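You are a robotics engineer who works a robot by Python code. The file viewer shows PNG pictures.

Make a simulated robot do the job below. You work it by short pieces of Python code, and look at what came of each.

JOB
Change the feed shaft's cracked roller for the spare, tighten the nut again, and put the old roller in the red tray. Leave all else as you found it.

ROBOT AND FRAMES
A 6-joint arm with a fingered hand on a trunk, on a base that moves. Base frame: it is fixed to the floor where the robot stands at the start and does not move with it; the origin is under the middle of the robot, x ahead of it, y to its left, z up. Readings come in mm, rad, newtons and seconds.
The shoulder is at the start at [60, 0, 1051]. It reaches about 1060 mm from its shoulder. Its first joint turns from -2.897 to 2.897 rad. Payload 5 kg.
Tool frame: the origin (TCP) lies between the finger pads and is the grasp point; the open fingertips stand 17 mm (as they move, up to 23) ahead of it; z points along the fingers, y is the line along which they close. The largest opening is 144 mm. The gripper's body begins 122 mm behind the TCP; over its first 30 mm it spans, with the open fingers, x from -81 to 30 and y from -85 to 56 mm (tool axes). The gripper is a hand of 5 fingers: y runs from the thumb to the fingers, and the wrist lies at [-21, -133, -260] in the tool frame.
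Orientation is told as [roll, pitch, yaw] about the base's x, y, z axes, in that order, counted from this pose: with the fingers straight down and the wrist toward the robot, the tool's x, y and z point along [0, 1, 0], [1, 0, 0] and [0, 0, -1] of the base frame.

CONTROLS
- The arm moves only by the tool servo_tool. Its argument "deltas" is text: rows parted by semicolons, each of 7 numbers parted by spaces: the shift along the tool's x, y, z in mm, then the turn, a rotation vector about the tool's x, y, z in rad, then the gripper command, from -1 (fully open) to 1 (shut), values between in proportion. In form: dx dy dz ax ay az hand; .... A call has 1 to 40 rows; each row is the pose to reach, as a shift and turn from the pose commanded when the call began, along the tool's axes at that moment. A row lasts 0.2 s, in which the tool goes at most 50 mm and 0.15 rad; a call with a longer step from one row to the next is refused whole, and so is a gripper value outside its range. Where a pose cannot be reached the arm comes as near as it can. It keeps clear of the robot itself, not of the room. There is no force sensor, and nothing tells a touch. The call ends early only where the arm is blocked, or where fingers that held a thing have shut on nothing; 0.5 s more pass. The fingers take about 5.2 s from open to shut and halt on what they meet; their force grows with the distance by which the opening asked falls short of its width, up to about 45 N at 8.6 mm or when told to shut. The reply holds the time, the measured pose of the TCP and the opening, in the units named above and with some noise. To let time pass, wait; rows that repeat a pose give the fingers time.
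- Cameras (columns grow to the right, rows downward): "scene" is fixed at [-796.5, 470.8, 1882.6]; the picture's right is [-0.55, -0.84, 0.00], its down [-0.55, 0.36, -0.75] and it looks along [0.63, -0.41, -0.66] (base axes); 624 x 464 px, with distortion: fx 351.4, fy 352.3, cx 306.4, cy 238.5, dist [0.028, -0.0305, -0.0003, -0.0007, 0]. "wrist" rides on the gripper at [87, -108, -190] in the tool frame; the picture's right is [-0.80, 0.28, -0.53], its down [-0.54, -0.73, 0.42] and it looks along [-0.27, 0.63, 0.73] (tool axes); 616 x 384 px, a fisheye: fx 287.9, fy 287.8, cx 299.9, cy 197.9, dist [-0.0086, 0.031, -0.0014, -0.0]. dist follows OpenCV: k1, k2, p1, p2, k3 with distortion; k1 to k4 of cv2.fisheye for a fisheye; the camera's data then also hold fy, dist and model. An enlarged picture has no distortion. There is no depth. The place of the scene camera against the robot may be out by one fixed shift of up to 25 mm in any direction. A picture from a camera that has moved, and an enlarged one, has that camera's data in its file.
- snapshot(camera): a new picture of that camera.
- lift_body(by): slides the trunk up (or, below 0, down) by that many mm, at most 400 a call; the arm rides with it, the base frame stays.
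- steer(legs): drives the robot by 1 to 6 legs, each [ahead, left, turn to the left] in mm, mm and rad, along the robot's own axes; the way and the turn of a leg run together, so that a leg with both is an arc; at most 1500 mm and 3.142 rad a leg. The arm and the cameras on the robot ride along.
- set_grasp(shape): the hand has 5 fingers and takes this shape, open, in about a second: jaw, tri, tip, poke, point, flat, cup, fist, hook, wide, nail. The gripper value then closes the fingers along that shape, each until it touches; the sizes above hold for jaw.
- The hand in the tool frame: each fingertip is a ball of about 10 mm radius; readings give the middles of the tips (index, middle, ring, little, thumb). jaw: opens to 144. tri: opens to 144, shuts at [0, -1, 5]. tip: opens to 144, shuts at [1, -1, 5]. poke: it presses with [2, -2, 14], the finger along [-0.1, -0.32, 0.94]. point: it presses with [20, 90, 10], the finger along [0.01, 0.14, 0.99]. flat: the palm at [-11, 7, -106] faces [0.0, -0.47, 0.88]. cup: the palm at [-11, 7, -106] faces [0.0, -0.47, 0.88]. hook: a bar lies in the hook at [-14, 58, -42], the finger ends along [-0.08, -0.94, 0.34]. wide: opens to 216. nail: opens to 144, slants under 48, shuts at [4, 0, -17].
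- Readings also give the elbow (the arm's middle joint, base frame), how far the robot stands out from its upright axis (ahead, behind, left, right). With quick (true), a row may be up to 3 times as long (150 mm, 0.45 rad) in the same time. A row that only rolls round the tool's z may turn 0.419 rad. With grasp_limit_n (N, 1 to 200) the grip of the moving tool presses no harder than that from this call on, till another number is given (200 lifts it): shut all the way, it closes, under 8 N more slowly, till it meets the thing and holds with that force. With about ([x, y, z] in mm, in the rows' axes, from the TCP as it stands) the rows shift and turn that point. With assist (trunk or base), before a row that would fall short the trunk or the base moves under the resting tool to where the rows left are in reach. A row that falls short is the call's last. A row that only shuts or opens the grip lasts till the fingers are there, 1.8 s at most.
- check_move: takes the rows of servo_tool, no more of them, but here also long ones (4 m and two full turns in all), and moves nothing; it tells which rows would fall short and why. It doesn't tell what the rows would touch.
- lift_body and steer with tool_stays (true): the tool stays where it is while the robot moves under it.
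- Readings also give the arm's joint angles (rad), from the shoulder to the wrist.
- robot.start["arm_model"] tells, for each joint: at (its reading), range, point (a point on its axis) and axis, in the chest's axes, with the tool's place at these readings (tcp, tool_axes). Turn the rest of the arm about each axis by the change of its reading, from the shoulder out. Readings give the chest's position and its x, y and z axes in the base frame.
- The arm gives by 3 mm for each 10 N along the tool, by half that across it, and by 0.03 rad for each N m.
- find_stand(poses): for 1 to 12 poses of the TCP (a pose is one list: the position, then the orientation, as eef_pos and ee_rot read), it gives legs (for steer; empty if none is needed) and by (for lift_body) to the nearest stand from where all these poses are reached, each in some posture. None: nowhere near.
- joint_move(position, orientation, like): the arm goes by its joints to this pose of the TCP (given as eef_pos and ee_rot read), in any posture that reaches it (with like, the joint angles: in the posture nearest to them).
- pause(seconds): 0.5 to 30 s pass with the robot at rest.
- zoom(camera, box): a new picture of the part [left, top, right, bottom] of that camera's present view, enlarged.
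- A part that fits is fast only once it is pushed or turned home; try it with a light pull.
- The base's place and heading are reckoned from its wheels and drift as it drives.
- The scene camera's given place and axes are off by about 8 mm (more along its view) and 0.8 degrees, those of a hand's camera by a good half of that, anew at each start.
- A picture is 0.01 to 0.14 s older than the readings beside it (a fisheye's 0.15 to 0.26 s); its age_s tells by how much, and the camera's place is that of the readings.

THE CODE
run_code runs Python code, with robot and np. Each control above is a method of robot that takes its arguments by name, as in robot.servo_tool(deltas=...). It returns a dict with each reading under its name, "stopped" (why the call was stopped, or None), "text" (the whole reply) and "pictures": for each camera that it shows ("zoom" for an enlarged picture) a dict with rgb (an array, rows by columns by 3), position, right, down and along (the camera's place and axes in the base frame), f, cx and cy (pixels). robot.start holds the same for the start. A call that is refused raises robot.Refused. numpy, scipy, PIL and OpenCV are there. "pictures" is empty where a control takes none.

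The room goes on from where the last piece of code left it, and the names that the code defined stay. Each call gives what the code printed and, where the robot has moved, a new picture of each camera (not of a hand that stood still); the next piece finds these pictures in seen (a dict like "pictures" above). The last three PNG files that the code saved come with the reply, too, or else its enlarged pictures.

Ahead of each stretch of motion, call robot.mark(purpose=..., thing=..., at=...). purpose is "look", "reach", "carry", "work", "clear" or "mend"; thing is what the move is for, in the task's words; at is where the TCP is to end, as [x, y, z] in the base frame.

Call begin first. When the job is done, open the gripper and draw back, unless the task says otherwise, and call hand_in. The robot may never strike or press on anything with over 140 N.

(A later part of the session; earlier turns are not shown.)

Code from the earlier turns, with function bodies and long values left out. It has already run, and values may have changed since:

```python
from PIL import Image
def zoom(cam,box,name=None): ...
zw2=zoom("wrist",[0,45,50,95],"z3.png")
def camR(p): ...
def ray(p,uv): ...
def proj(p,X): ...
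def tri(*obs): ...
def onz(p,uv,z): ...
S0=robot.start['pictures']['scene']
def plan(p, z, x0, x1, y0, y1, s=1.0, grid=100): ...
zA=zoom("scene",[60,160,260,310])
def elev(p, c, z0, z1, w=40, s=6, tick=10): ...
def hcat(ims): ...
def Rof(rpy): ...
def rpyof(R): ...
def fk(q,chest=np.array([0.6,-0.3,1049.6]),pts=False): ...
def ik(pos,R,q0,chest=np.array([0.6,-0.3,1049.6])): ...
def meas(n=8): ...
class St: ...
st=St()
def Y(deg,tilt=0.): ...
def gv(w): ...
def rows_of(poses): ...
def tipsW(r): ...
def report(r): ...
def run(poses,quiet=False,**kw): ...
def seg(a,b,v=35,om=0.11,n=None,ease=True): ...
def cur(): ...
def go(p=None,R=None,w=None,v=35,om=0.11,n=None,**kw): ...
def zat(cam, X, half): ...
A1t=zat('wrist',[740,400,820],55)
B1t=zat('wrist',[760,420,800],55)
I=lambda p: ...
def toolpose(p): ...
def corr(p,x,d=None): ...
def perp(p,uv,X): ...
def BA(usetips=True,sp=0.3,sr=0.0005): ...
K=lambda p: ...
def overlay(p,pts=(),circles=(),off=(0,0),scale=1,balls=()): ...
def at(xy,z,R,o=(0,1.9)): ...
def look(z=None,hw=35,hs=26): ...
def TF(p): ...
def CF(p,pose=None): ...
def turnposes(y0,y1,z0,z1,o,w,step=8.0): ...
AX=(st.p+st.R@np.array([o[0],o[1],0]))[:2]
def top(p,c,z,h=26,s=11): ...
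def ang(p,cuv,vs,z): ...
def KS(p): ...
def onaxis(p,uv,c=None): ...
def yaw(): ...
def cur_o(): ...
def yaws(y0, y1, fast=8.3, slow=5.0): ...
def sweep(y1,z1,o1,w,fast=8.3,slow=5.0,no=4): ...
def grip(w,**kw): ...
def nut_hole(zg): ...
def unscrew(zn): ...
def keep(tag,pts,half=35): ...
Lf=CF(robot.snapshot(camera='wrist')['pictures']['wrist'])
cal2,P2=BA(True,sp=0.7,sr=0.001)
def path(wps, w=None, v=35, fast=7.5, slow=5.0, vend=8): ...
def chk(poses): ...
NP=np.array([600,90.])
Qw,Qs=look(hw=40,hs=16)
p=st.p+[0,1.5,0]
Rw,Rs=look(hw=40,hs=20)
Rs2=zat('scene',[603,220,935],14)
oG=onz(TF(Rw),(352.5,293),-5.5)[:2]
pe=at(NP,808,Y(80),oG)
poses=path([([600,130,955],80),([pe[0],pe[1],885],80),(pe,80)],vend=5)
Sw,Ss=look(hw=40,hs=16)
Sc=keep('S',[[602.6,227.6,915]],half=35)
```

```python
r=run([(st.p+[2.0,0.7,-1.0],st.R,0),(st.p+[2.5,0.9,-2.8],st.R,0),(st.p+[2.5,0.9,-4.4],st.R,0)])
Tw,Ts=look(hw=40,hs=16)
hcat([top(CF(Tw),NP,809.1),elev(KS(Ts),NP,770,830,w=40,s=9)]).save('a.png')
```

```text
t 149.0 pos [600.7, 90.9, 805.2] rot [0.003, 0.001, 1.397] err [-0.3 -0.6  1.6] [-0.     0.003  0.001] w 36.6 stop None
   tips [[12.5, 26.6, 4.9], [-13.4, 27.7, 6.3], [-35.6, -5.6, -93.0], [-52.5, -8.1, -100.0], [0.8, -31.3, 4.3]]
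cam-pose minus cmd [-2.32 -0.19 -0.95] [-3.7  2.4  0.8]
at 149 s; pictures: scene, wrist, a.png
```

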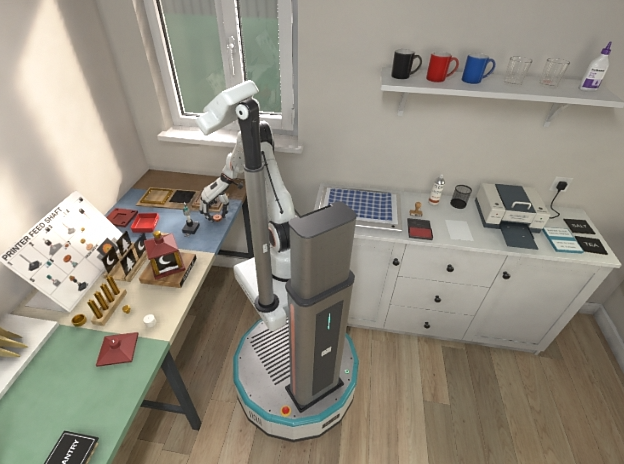

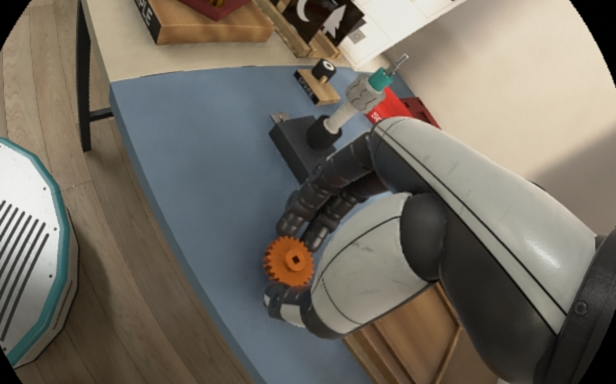

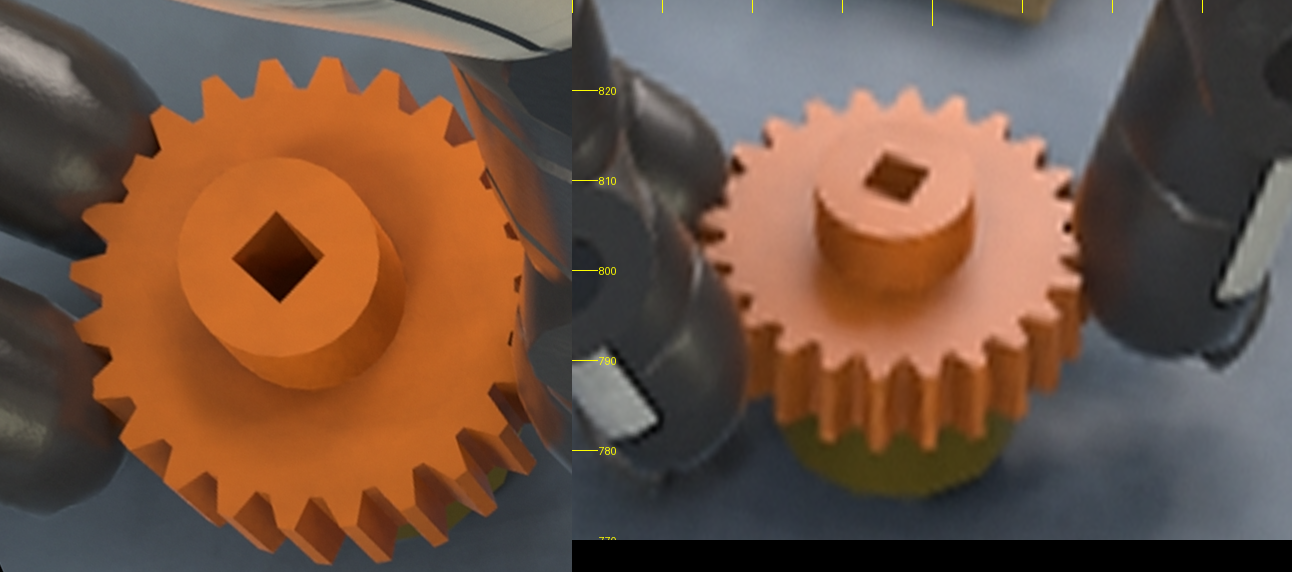

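```python
p=st.p+[0,0,-1.2]
r=run([(p,st.R,0)],quiet=True)
robot.mark(purpose="clear",thing="gear",at=list(st.p))
r=grip(54)
Uw,Us=look(hw=40,hs=16); poseU=(st.p.copy(),st.R.copy())
hcat([top(CF(Uw),NP,808.6),elev(KS(Us),NP,770,830,w=40,s=9)]).save('a.png')
```

```text
t 151.3 pos [599.0, 91.2, 803.0] rot [0.003, 0.001, 1.397] err [-2.  -0.3  0.6] [-0.     0.003  0.001] w 53.6 stop None
   tips [[12.5, 37.3, 6.1], [-13.5, 37.4, 6.0], [-35.2, -8.4, -81.3], [-50.6, -12.1, -87.9], [0.6, -39.3, 3.9]]
cam-pose minus cmd [-0.49 -0.32  1.4 ] [-3.6  1.9  0.3]
at 151 s; pictures: scene, wrist, a.png
```

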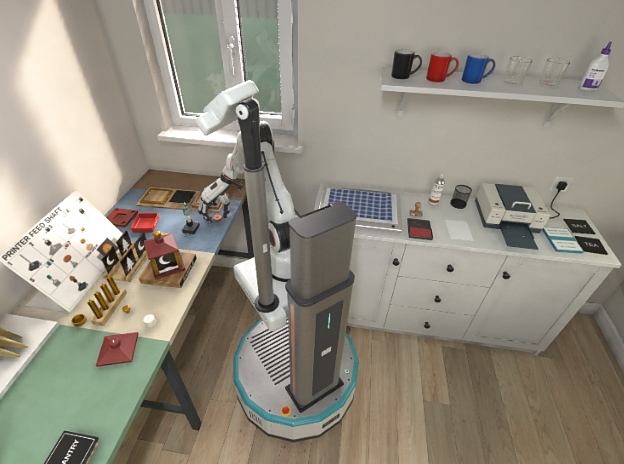

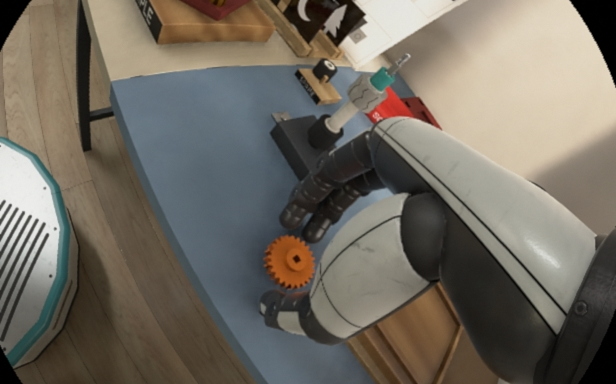

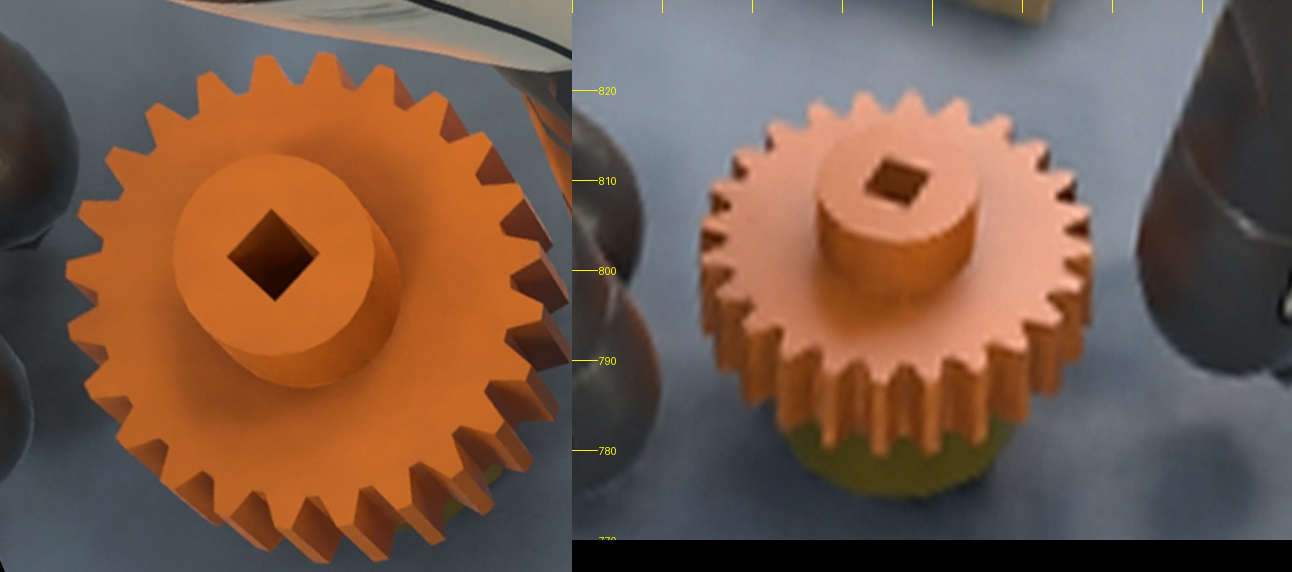

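```python
oT=np.array([-1.2,1.7]); pg=at(AX,916.0,Y(80),oT)+[0,-1.0,0]
robot.mark(purpose="reach",thing="teal spacer",at=list(pg))
poses=path([(st.p+[0,0,85],80),([601,130,962],80),([pg[0],pg[1]-12,972],80),([pg[0],pg[1],955],80),(pg,80)],vend=4)
poses=[(p,R,54 if p[2]<835 and p[1]<100 else 26) for p,R,w in poses]
chk(poses); r=run(poses)
Vw,Vs=look(hw=35,hs=16)
hcat([top(CF(Vw),AX,915.6),elev(KS(Vs),AX,885,945,w=40,s=9)]).save('a.png')
```

```text
t 154.4 pos [602.6, 226.4, 916.0] rot [0.003, 0.002, 1.397] err [1.5 1.3 0. ] [-0.001  0.003  0.001] w 27.2 stop None
   tips [[13.0, 23.7, 4.9], [-13.5, 22.7, 4.8], [-35.4, -9.5, -78.6], [-51.9, -12.0, -87.8], [0.5, -24.0, 4.2]]
cam-pose minus cmd [1.11 1.49 0.15] [-4.3  2.8  0.9]
at 154 s; pictures: scene, wrist, a.png
```

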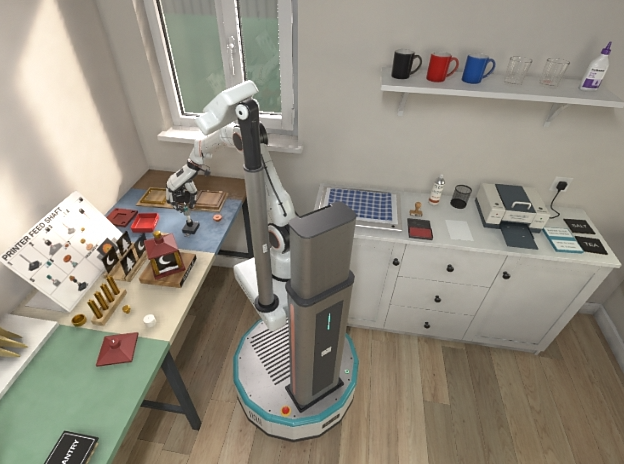

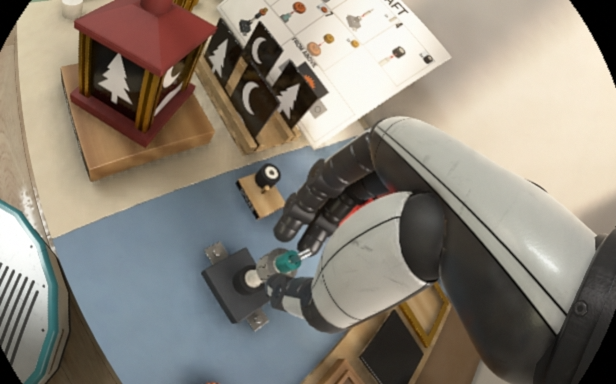

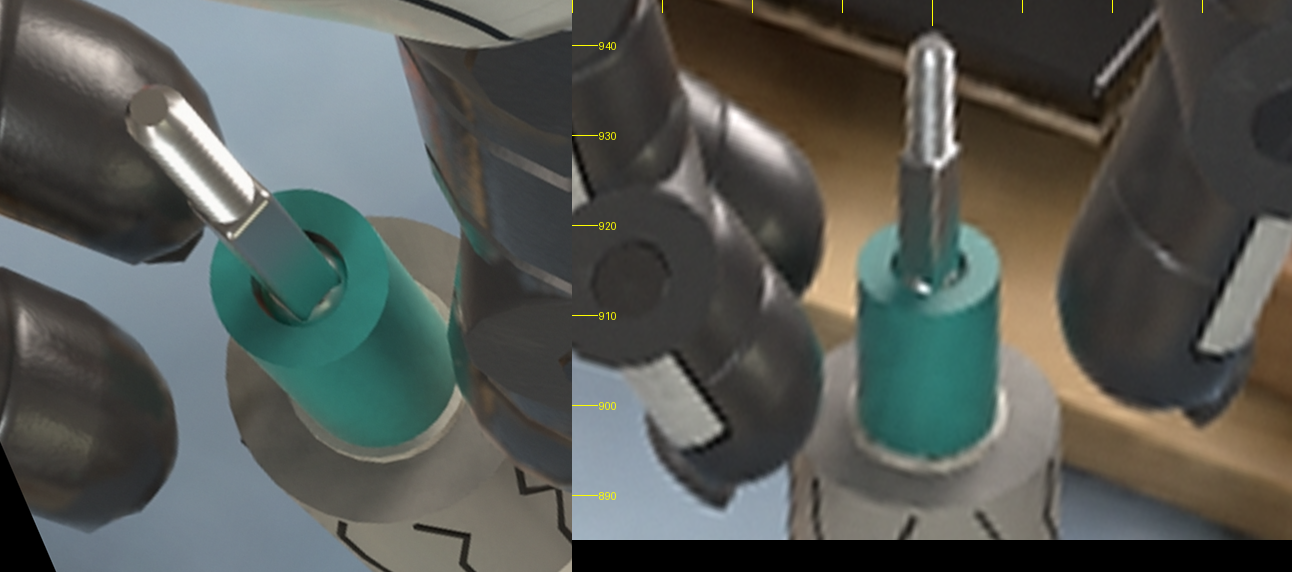

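```python
r=grip(0,grasp_limit_n=5)
Ww,Ws=look(hw=35,hs=16)
hcat([top(CF(Ww),AX,915.6),elev(KS(Ws),AX,885,945,w=40,s=9)]).save('a.png')
```

```text
t 156.8 pos [603.0, 226.4, 915.7] rot [0.003, 0.001, 1.397] err [ 1.9  1.3 -0.3] [-0.     0.003  0.001] w 5.0 stop None
   tips [[13.5, 10.7, 4.9], [-12.0, 11.2, 5.4], [-34.5, -9.0, -87.4], [-51.4, -10.6, -95.7], [1.0, -15.6, 4.5]]
cam-pose minus cmd [ 1.55  1.41 -0.11] [-3.9  1.8  1.4]
at 157 s; pictures: scene, wrist, a.png
```

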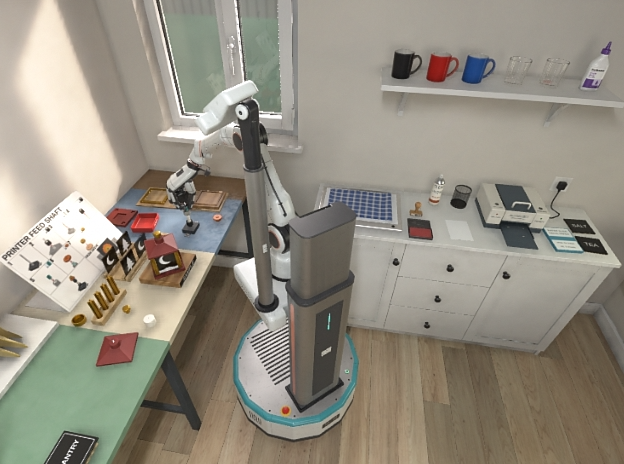

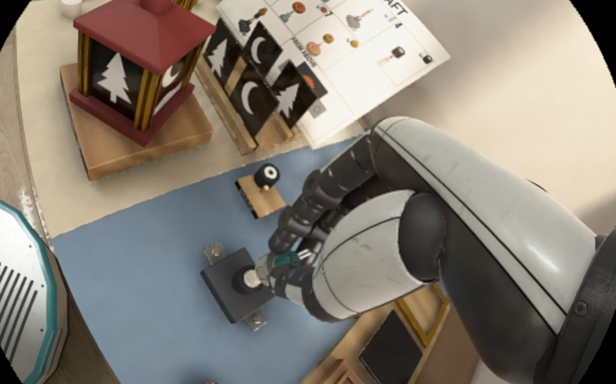

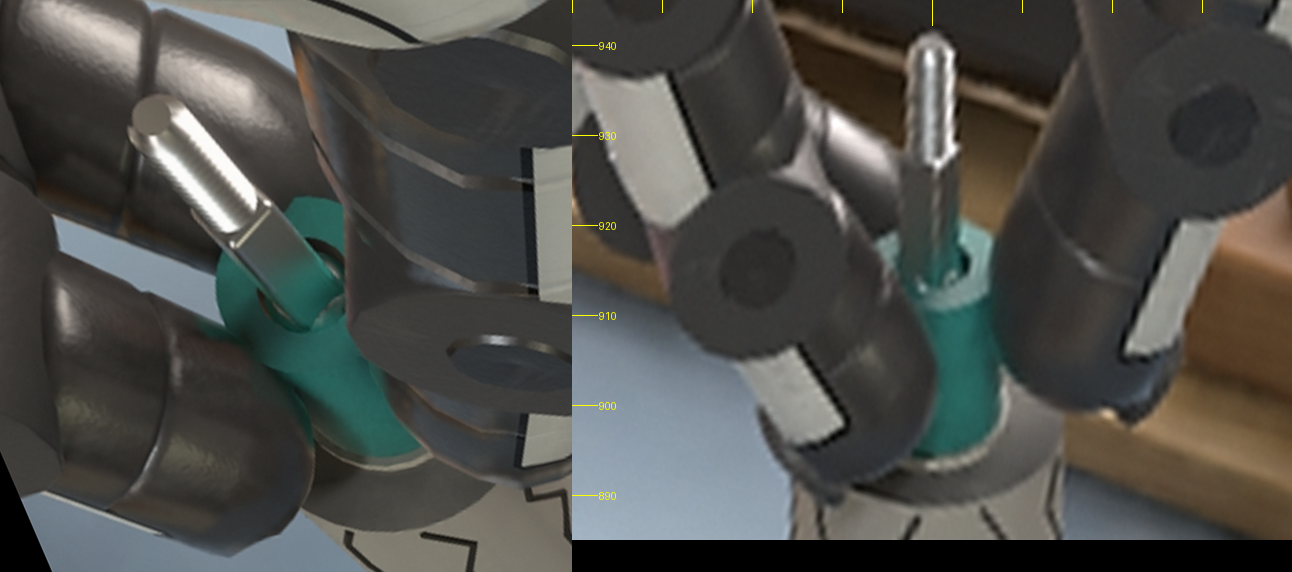

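```python
TP=np.array([545,122.])
robot.mark(purpose="carry",thing="teal spacer",at=[544,121,798])
p=st.p+[1.0,1.0,0]
r=run([(p+[0,0,z],st.R,0) for z in (2,5,9,13,18,24,31,38,45,50,53)])
Xw,Xs=look(hw=35,hs=20)
hcat([top(CF(Xw),AX,968.6),elev(KS(Xs),AX,925,985,w=40,s=9)]).save('a.png')
```

```text
t 159.4 pos [602.3, 226.2, 969.7] rot [0.003, 0.001, 1.397] err [0.2 0.1 0.7] [-0.     0.003  0.001] w 6.7 stop None
   tips [[12.1, 9.7, 5.4], [-12.0, 11.2, 5.4], [-36.1, -6.3, -90.3], [-52.0, -9.6, -98.1], [1.0, -15.6, 4.5]]
cam-pose minus cmd [ 0.45 -0.59 -0.42] [-2.7  3.   0.1]
at 159 s; pictures: scene, wrist, a.png
```

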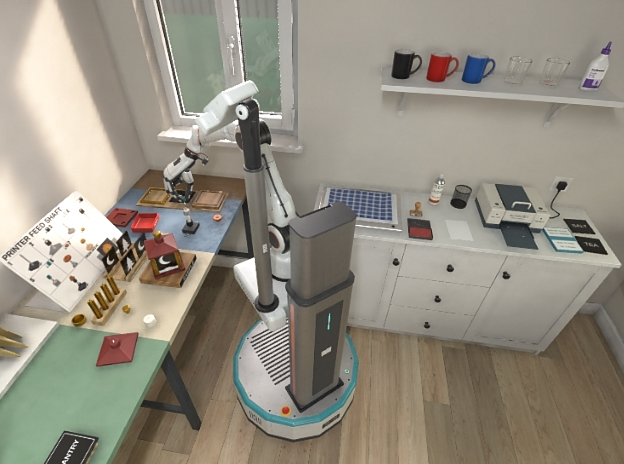

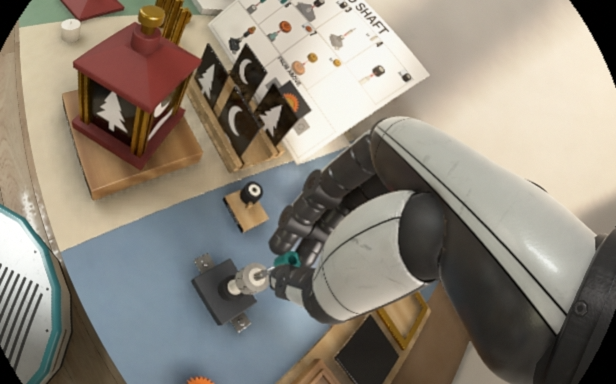

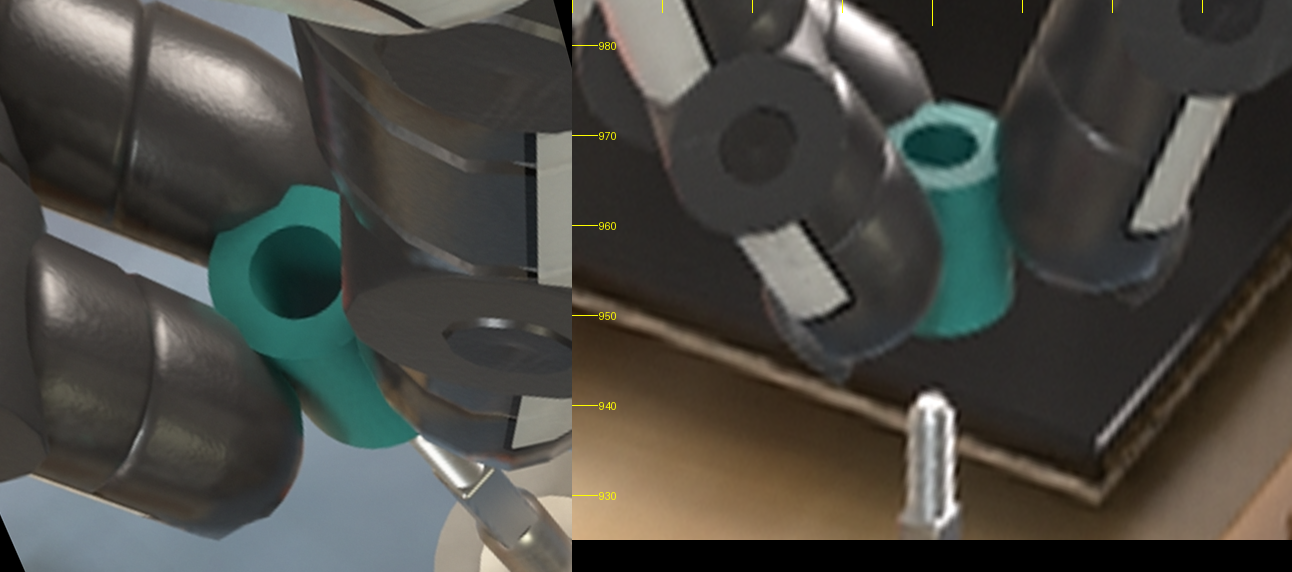

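```python
oT=np.array([-1.6,0.8]); pe=at(TP,797.0,Y(80),oT)
poses=path([([560,150,962],80),([pe[0],pe[1],885],80),(pe+[0,0,6],80)],vend=5)+[(pe+[0,0,3],Y(80),0),(pe+[0,0,1],Y(80),0),(pe,Y(80),0)]
chk(poses); r=run(poses)
Yw,Ys=look(hw=35,hs=16)
hcat([top(CF(Yw),TP,796.8),elev(KS(Ys),TP,765,825,w=40,s=9)]).save('a.png')
```

```text
t 163.0 pos [542.5, 121.6, 798.3] rot [0.003, 0.001, 1.397] err [-0.8  0.1  1.3] [-0.     0.003  0.001] w 6.7 stop None
   tips [[12.1, 9.7, 5.4], [-12.0, 11.2, 5.4], [-36.1, -6.3, -90.3], [-52.0, -9.6, -98.1], [1.0, -15.6, 4.5]]
cam-pose minus cmd [-0.54  0.   -0.44] [-3.8  2.2  2. ]
at 163 s; pictures: scene, wrist, a.png
```

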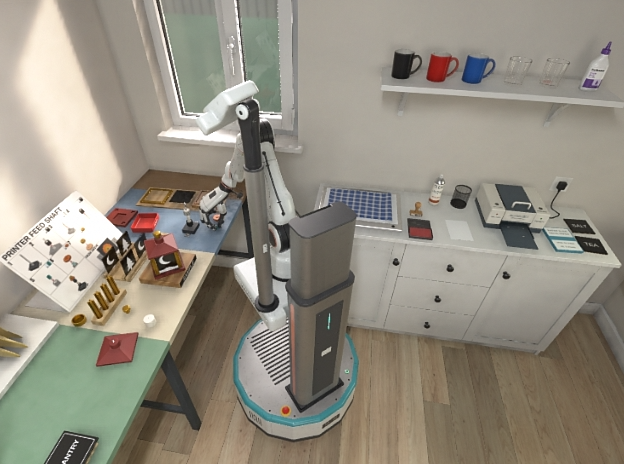

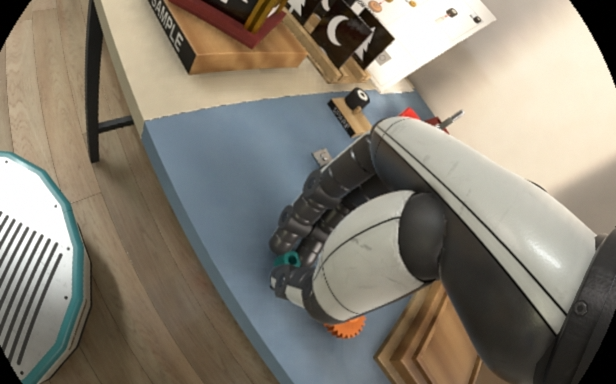

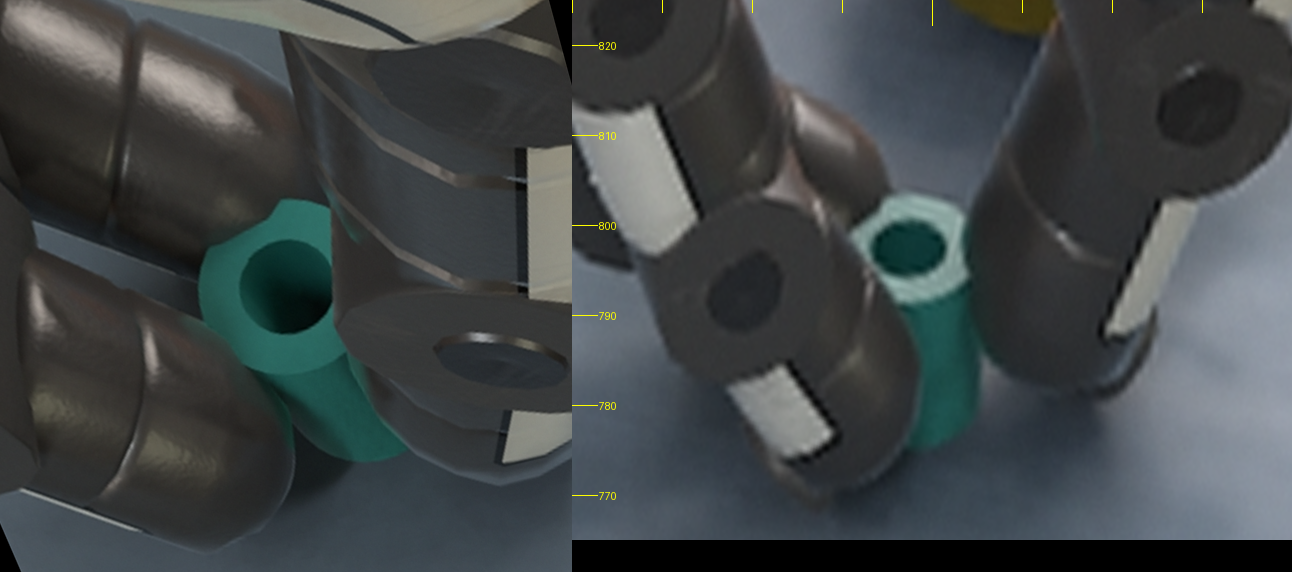

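```python
robot.mark(purpose="clear",thing="teal spacer",at=list(st.p))
r=grip(26)
Zw,Zs=look(hw=35,hs=16); poseZ=(st.p.copy(),st.R.copy())
hcat([top(CF(Zw),TP,796.8),elev(KS(Zs),TP,765,825,w=40,s=9)]).save('a.png')
```

```text
t 164.5 pos [542.5, 121.6, 798.2] rot [0.003, 0.001, 1.397] err [-0.8  0.1  1.2] [-0.     0.003  0.001] w 27.4 stop None
   tips [[12.5, 22.8, 5.2], [-12.2, 23.0, 5.9], [-34.1, -9.5, -81.2], [-51.2, -10.7, -89.3], [-0.1, -25.5, 3.9]]
cam-pose minus cmd [-0.52  0.03 -0.58] [-3.7  2.6  2. ]
at 165 s; pictures: scene, wrist, a.png
```

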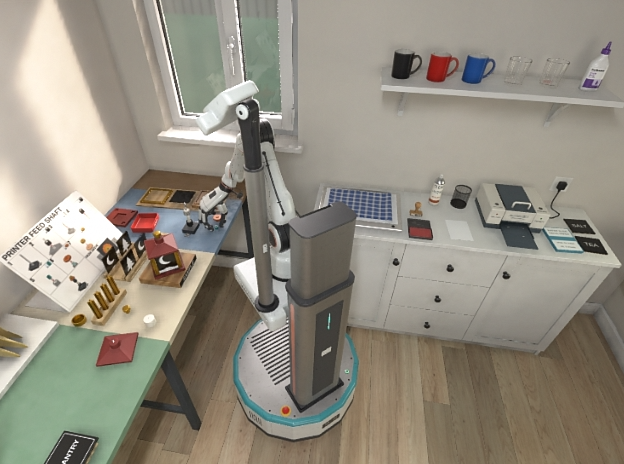

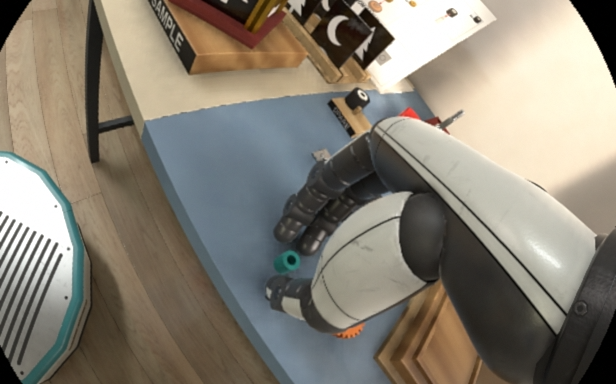

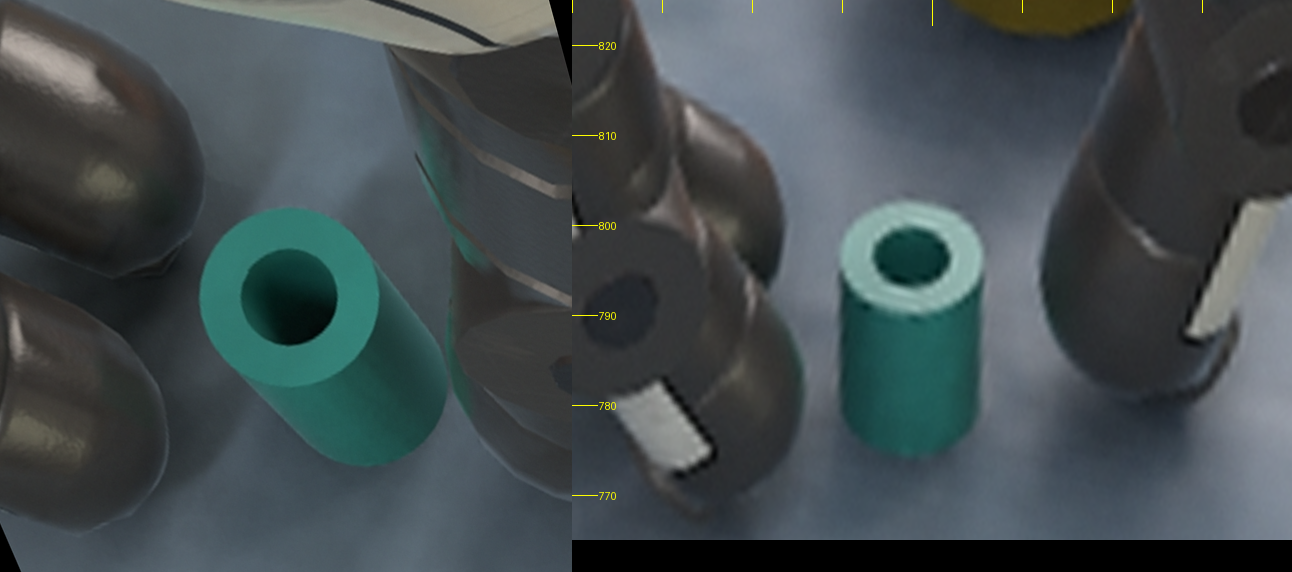

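```python
TP=np.array([544.1,121.7])
K2=lambda p:corr(p,cal2)
hcat([plan(K2(A1t),810,660,860,310,510,3,50),plan(K2(B1t),810,660,860,310,510,3,50)]).save('a.png')
print('knob',tri((Lf,(244.5,29)),(KS(zA),proj(zA,[657,370,802])[0])))
I(Lf).resize((1232,768),Image.BICUBIC).save('b.png')
```

```text
knob (array([382.892, 396.156, 993.247]), [0.15984228964036812, 0.1598422896404549])
at 165 s; pictures: a.png, b.png
```

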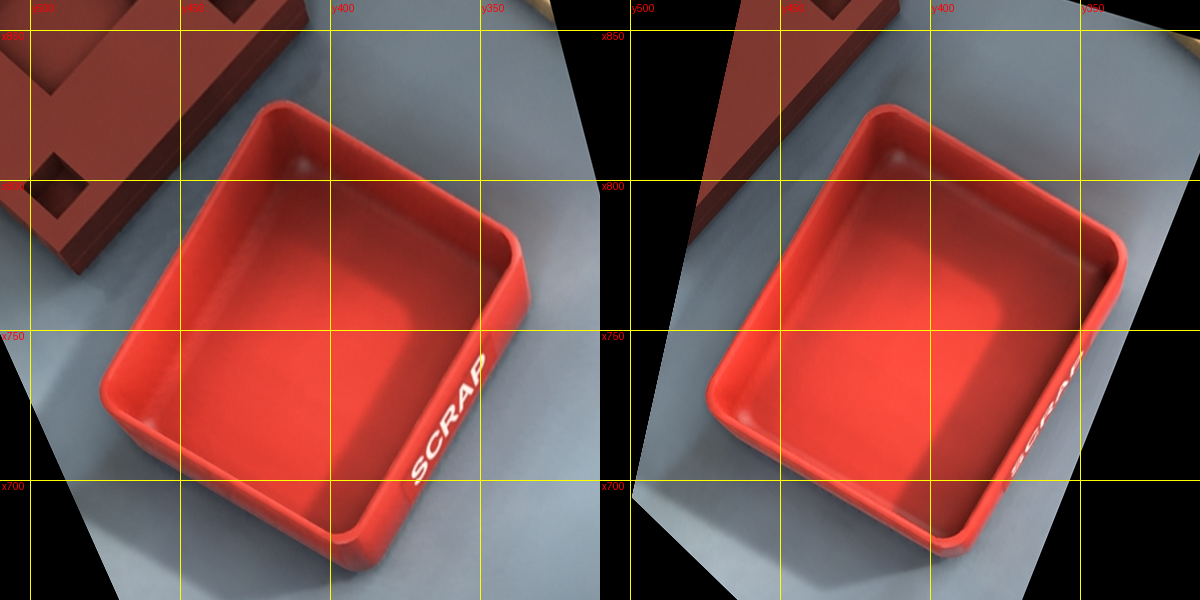

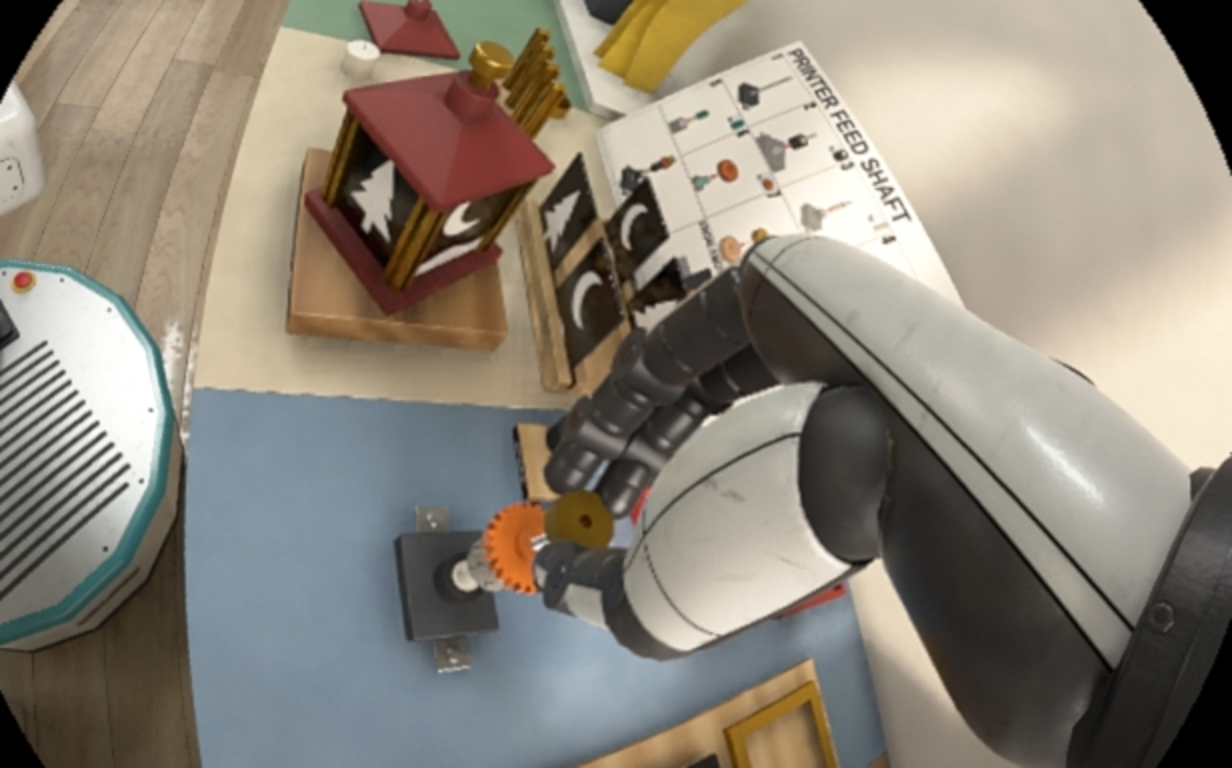

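```python
print('poster top right',tri((Lf,(400,21)),(KS(S0),(76,191))))
print('poster foot',onz(K2(zw2),(113,418),783))
oR=np.array([-1.3,0.5]); pg=at(AX,896.5,Y(65),oR)+[-0.5,-1.0,0]
robot.mark(purpose="reach",thing="cracked roller",at=list(pg))
poses=path([(st.p+[0,0,85],80),([560,150,962],73),([pg[0]-6,pg[1]-11,972],65),([pg[0],pg[1],955],65),(pg,65)],vend=4)
poses=[(p,R,26 if p[2]<815 else 42) for p,R,w in poses]
chk(poses); r=run(poses)
aw,as_=look(hw=38,hs=18)
hcat([top(CF(aw),AX,899),elev(KS(as_),AX,865,945,w=40,s=7)]).save('a.png')
```

```text
poster top right (array([ 517.502,  580.852, 1132.834]), [41.9166600655403, 41.916660065540256])
poster foot [676.313 501.128 783.   ]
t 167.8 pos [600.7, 226.3, 897.6] rot [0.001, -0.002, 1.13] err [ 0.  -0.4  1.1] [ 0.002  0.    -0.004] w 42.7 stop None
   tips [[12.9, 30.4, 5.6], [-11.6, 30.7, 4.9], [-34.3, -9.1, -78.7], [-52.2, -12.0, -88.2], [0.0, -32.3, 4.2]]
cam-pose minus cmd [-0.36 -0.6  -0.14] [-0.9  2.6 -1.8]
at 168 s; pictures: scene, wrist, a.png
```

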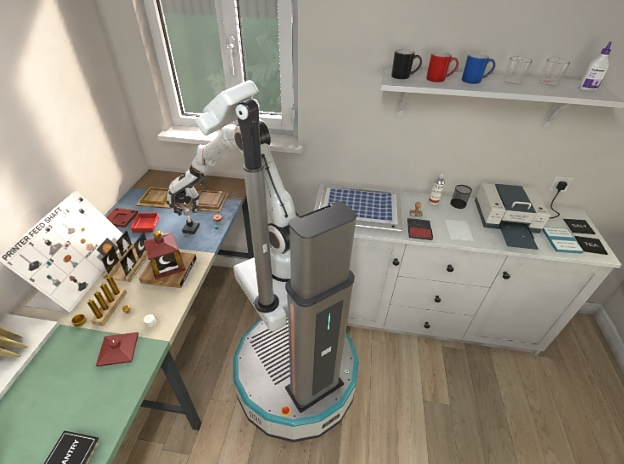

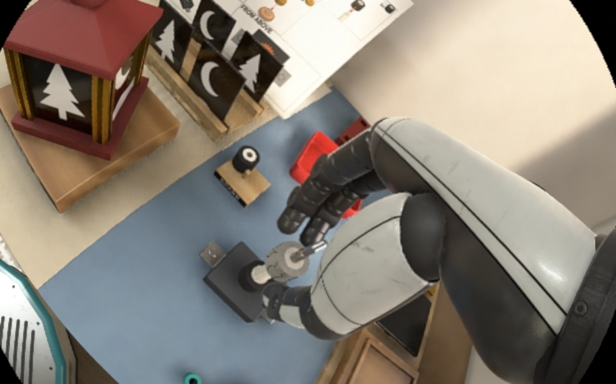

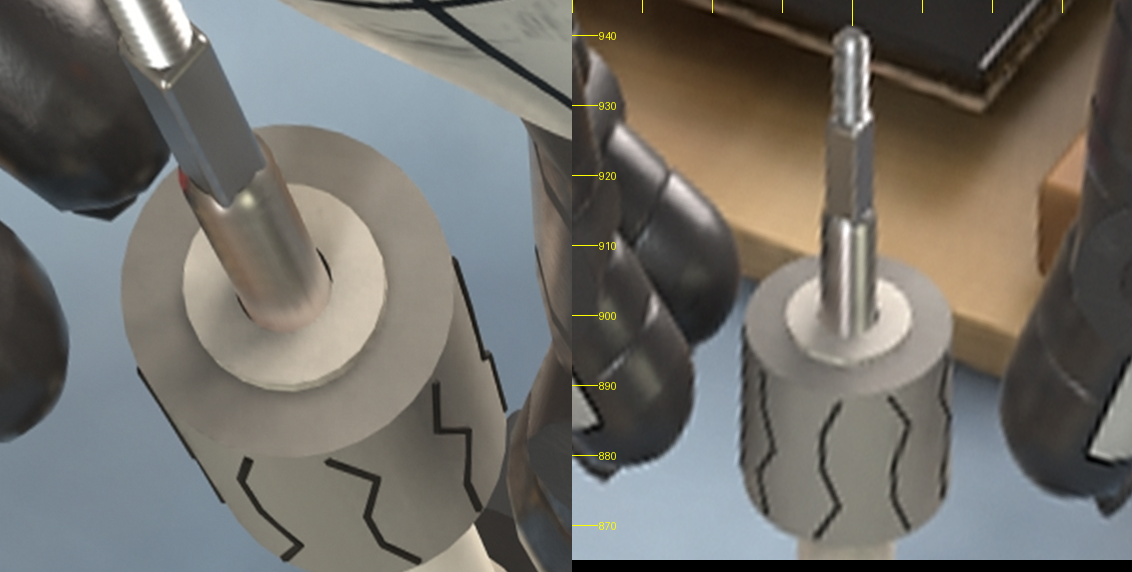

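```python
o_,d_=ray(KS(S0),(76,191)); nn=np.array([0.746,-0.665,0]); print('poster top right',o_+d_*((np.array([676,501,783])-o_)@nn)/(d_@nn))
r=grip(0,grasp_limit_n=8)
robot.mark(purpose="carry",thing="cracked roller",at=[748,403,807])
e=np.array(r['eef_pos'])-st.p
p=st.p+[0.3,0.6,0]
r=run([(p+[0,0,z],st.R,0) for z in (2,5,10,16,23,31,39,48,58,68,76,81)])
bw,bs=look(hw=38,hs=24)
hcat([top(CF(bw),AX,980),elev(KS(bs),AX,915,995,w=40,s=7)]).save('a.png')
I(zat('scene',[603,220,900],26)).save('b.png')
```

```text
poster top right [ 771.211  607.808 1045.84 ]
t 169.7 pos [600.3, 226.6, 897.2] rot [0.0, -0.002, 1.13] err [-0.4 -0.1  0.7] [ 0.002 -0.001 -0.004] w 22.1 stop None
   tips [[12.2, 19.7, 5.2], [-11.8, 22.7, 5.0], [-34.7, -9.5, -85.4], [-51.0, -10.1, -94.7], [-0.1, -21.8, 3.8]]
t 172.5 pos [601.9, 227.8, 978.1] rot [0.0, -0.002, 1.132] err [0.9 0.5 0.6] [ 0.002 -0.001 -0.002] w 23.5 stop None
   tips [[12.2, 19.7, 5.2], [-12.9, 21.9, 5.0], [-36.1, -5.7, -93.1], [-52.2, -8.0, -99.7], [0.0, -21.6, 4.2]]
cam-pose minus cmd [-0.3   1.62  0.44] [-1.8  2.3 -2. ]
at 173 s; pictures: scene, wrist, a.png, b.png
```

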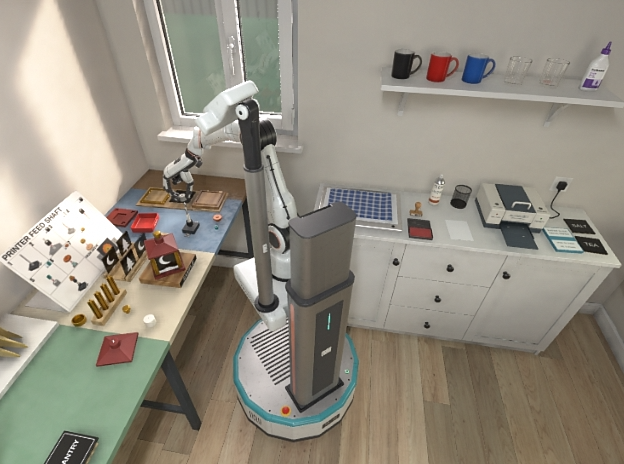

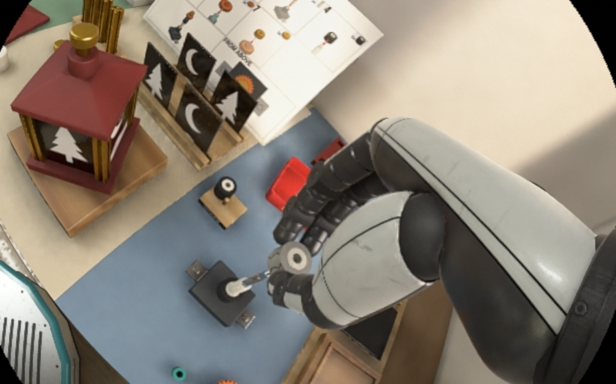

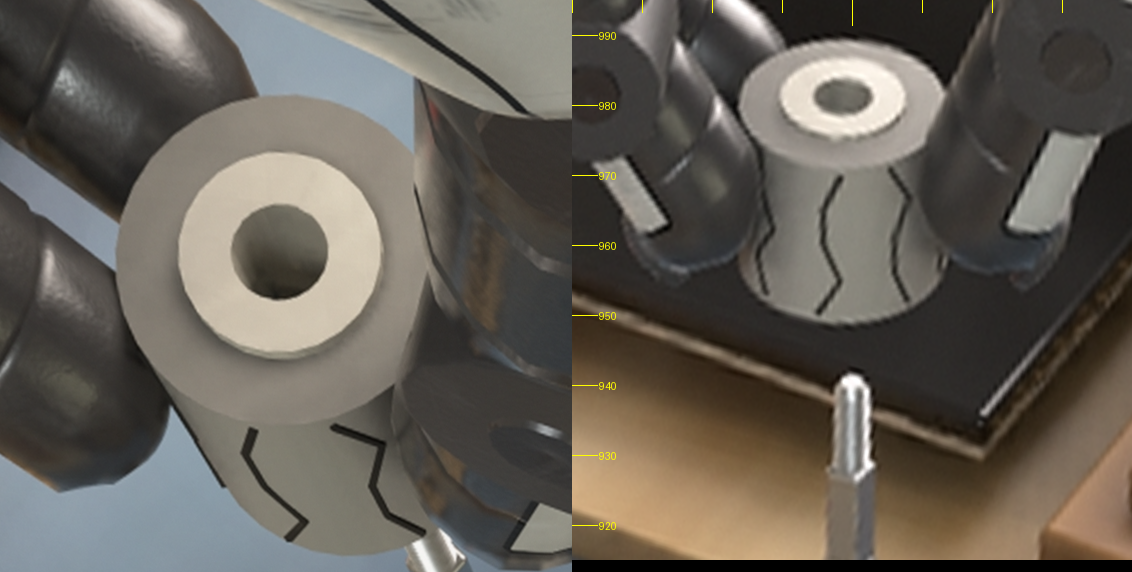

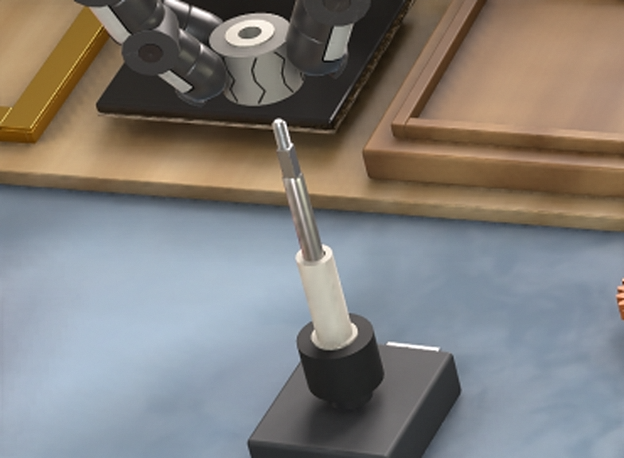

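```python
RP=np.array([748,405.]); pe=at(RP,807,Y(-18),(-3.5,2.3))
poses=path([([670,305,977],28),([pe[0]-8,pe[1]-9,925],-14),([pe[0],pe[1],865],-18),(pe,-18)],vend=4)
chk(poses); r=run(poses)
cw_,cs_=look(hw=70,hs=28)
hcat([I(cw_),I(cs_)]).save('a.png')
```

```text
t 177.0 pos [749.2, 409.8, 807.5] rot [0.001, 0.003, -0.313] err [2.3 0.8 0.5] [0.002 0.003 0.001] w 23.0 stop None
   tips [[12.2, 19.7, 5.2], [-12.9, 21.9, 5.0], [-36.1, -5.7, -93.1], [-52.2, -8.0, -99.7], [0.0, -21.6, 4.2]]
cam-pose minus cmd [ 0.93  1.5  -0.35] [1.8 3.7 0.3]
at 177 s; pictures: scene, wrist, a.png
```

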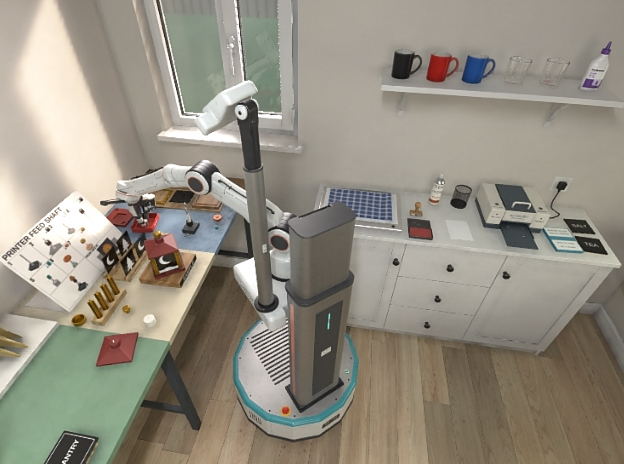

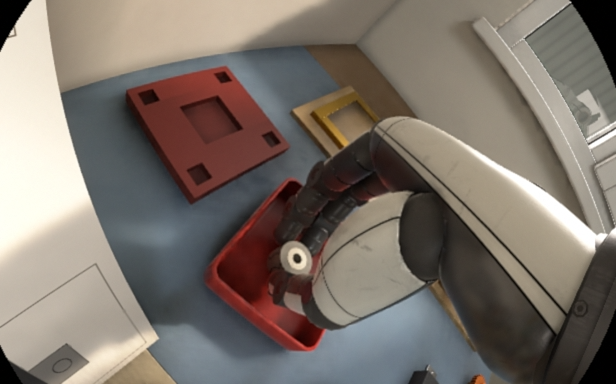

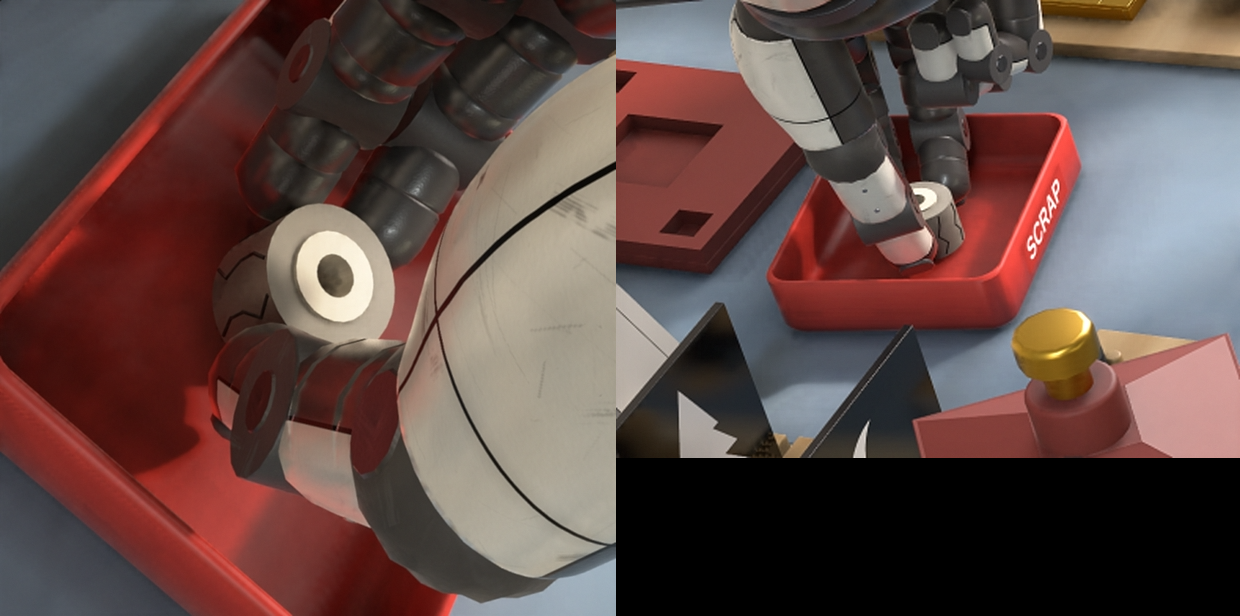

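```python
robot.mark(purpose="clear",thing="old roller",at=list(st.p+[0,0,70]))
r=grip(35)
dw_,ds_=look(hw=70,hs=28)
SP=np.array([599.1,381.7]); oS=np.array([-1.8,1.0]); pg=at(SP,815.5,Y(46),oS)
robot.mark(purpose="reach",thing="spare roller",at=list(pg))
poses=path([(st.p+[0,0,55],-18),([690,396,905],8),([pg[0]+6,pg[1]+1,885],43),([pg[0],pg[1],845],46)],vend=5)
poses=[(p,R,35 if p[2]<850 and p[0]>700 else 42) for p,R,w in poses]
chk(poses); r=run(poses)
ew=zat('wrist',[599,378,812],40); ef=CF(robot.snapshot(camera='wrist')['pictures']['wrist'])
hcat([top(CF(ew),SP,817.3),plan(ef,795,480,720,280,520,2.4,50)]).save('a.png')
I(zat('scene',[748,400,815],28)).save('b.png')
```

```text
t 179.2 pos [747.9, 409.4, 808.6] rot [0.003, 0.003, -0.313] err [1.  0.4 1.6] [0.004 0.002 0.001] w 36.7 stop None
   tips [[12.1, 27.2, 5.2], [-12.5, 28.9, 5.2], [-35.1, -9.9, -78.3], [-50.7, -13.1, -87.1], [-0.3, -28.8, 3.8]]
cam-pose minus cmd [-0.38  1.22  0.44] [3.6 3.6 2.8]
t 183.1 pos [596.6, 381.5, 846.6] rot [0.004, 0.006, 0.804] err [-0.5 -0.7  1.6] [-0.002  0.007  0.001] w 42.4 stop None
   tips [[12.3, 31.6, 5.2], [-12.3, 31.1, 5.9], [-35.1, -9.9, -78.3], [-50.3, -11.5, -88.2], [0.1, -32.0, 3.7]]
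at 183 s; pictures: scene, wrist, a.png, b.png
```

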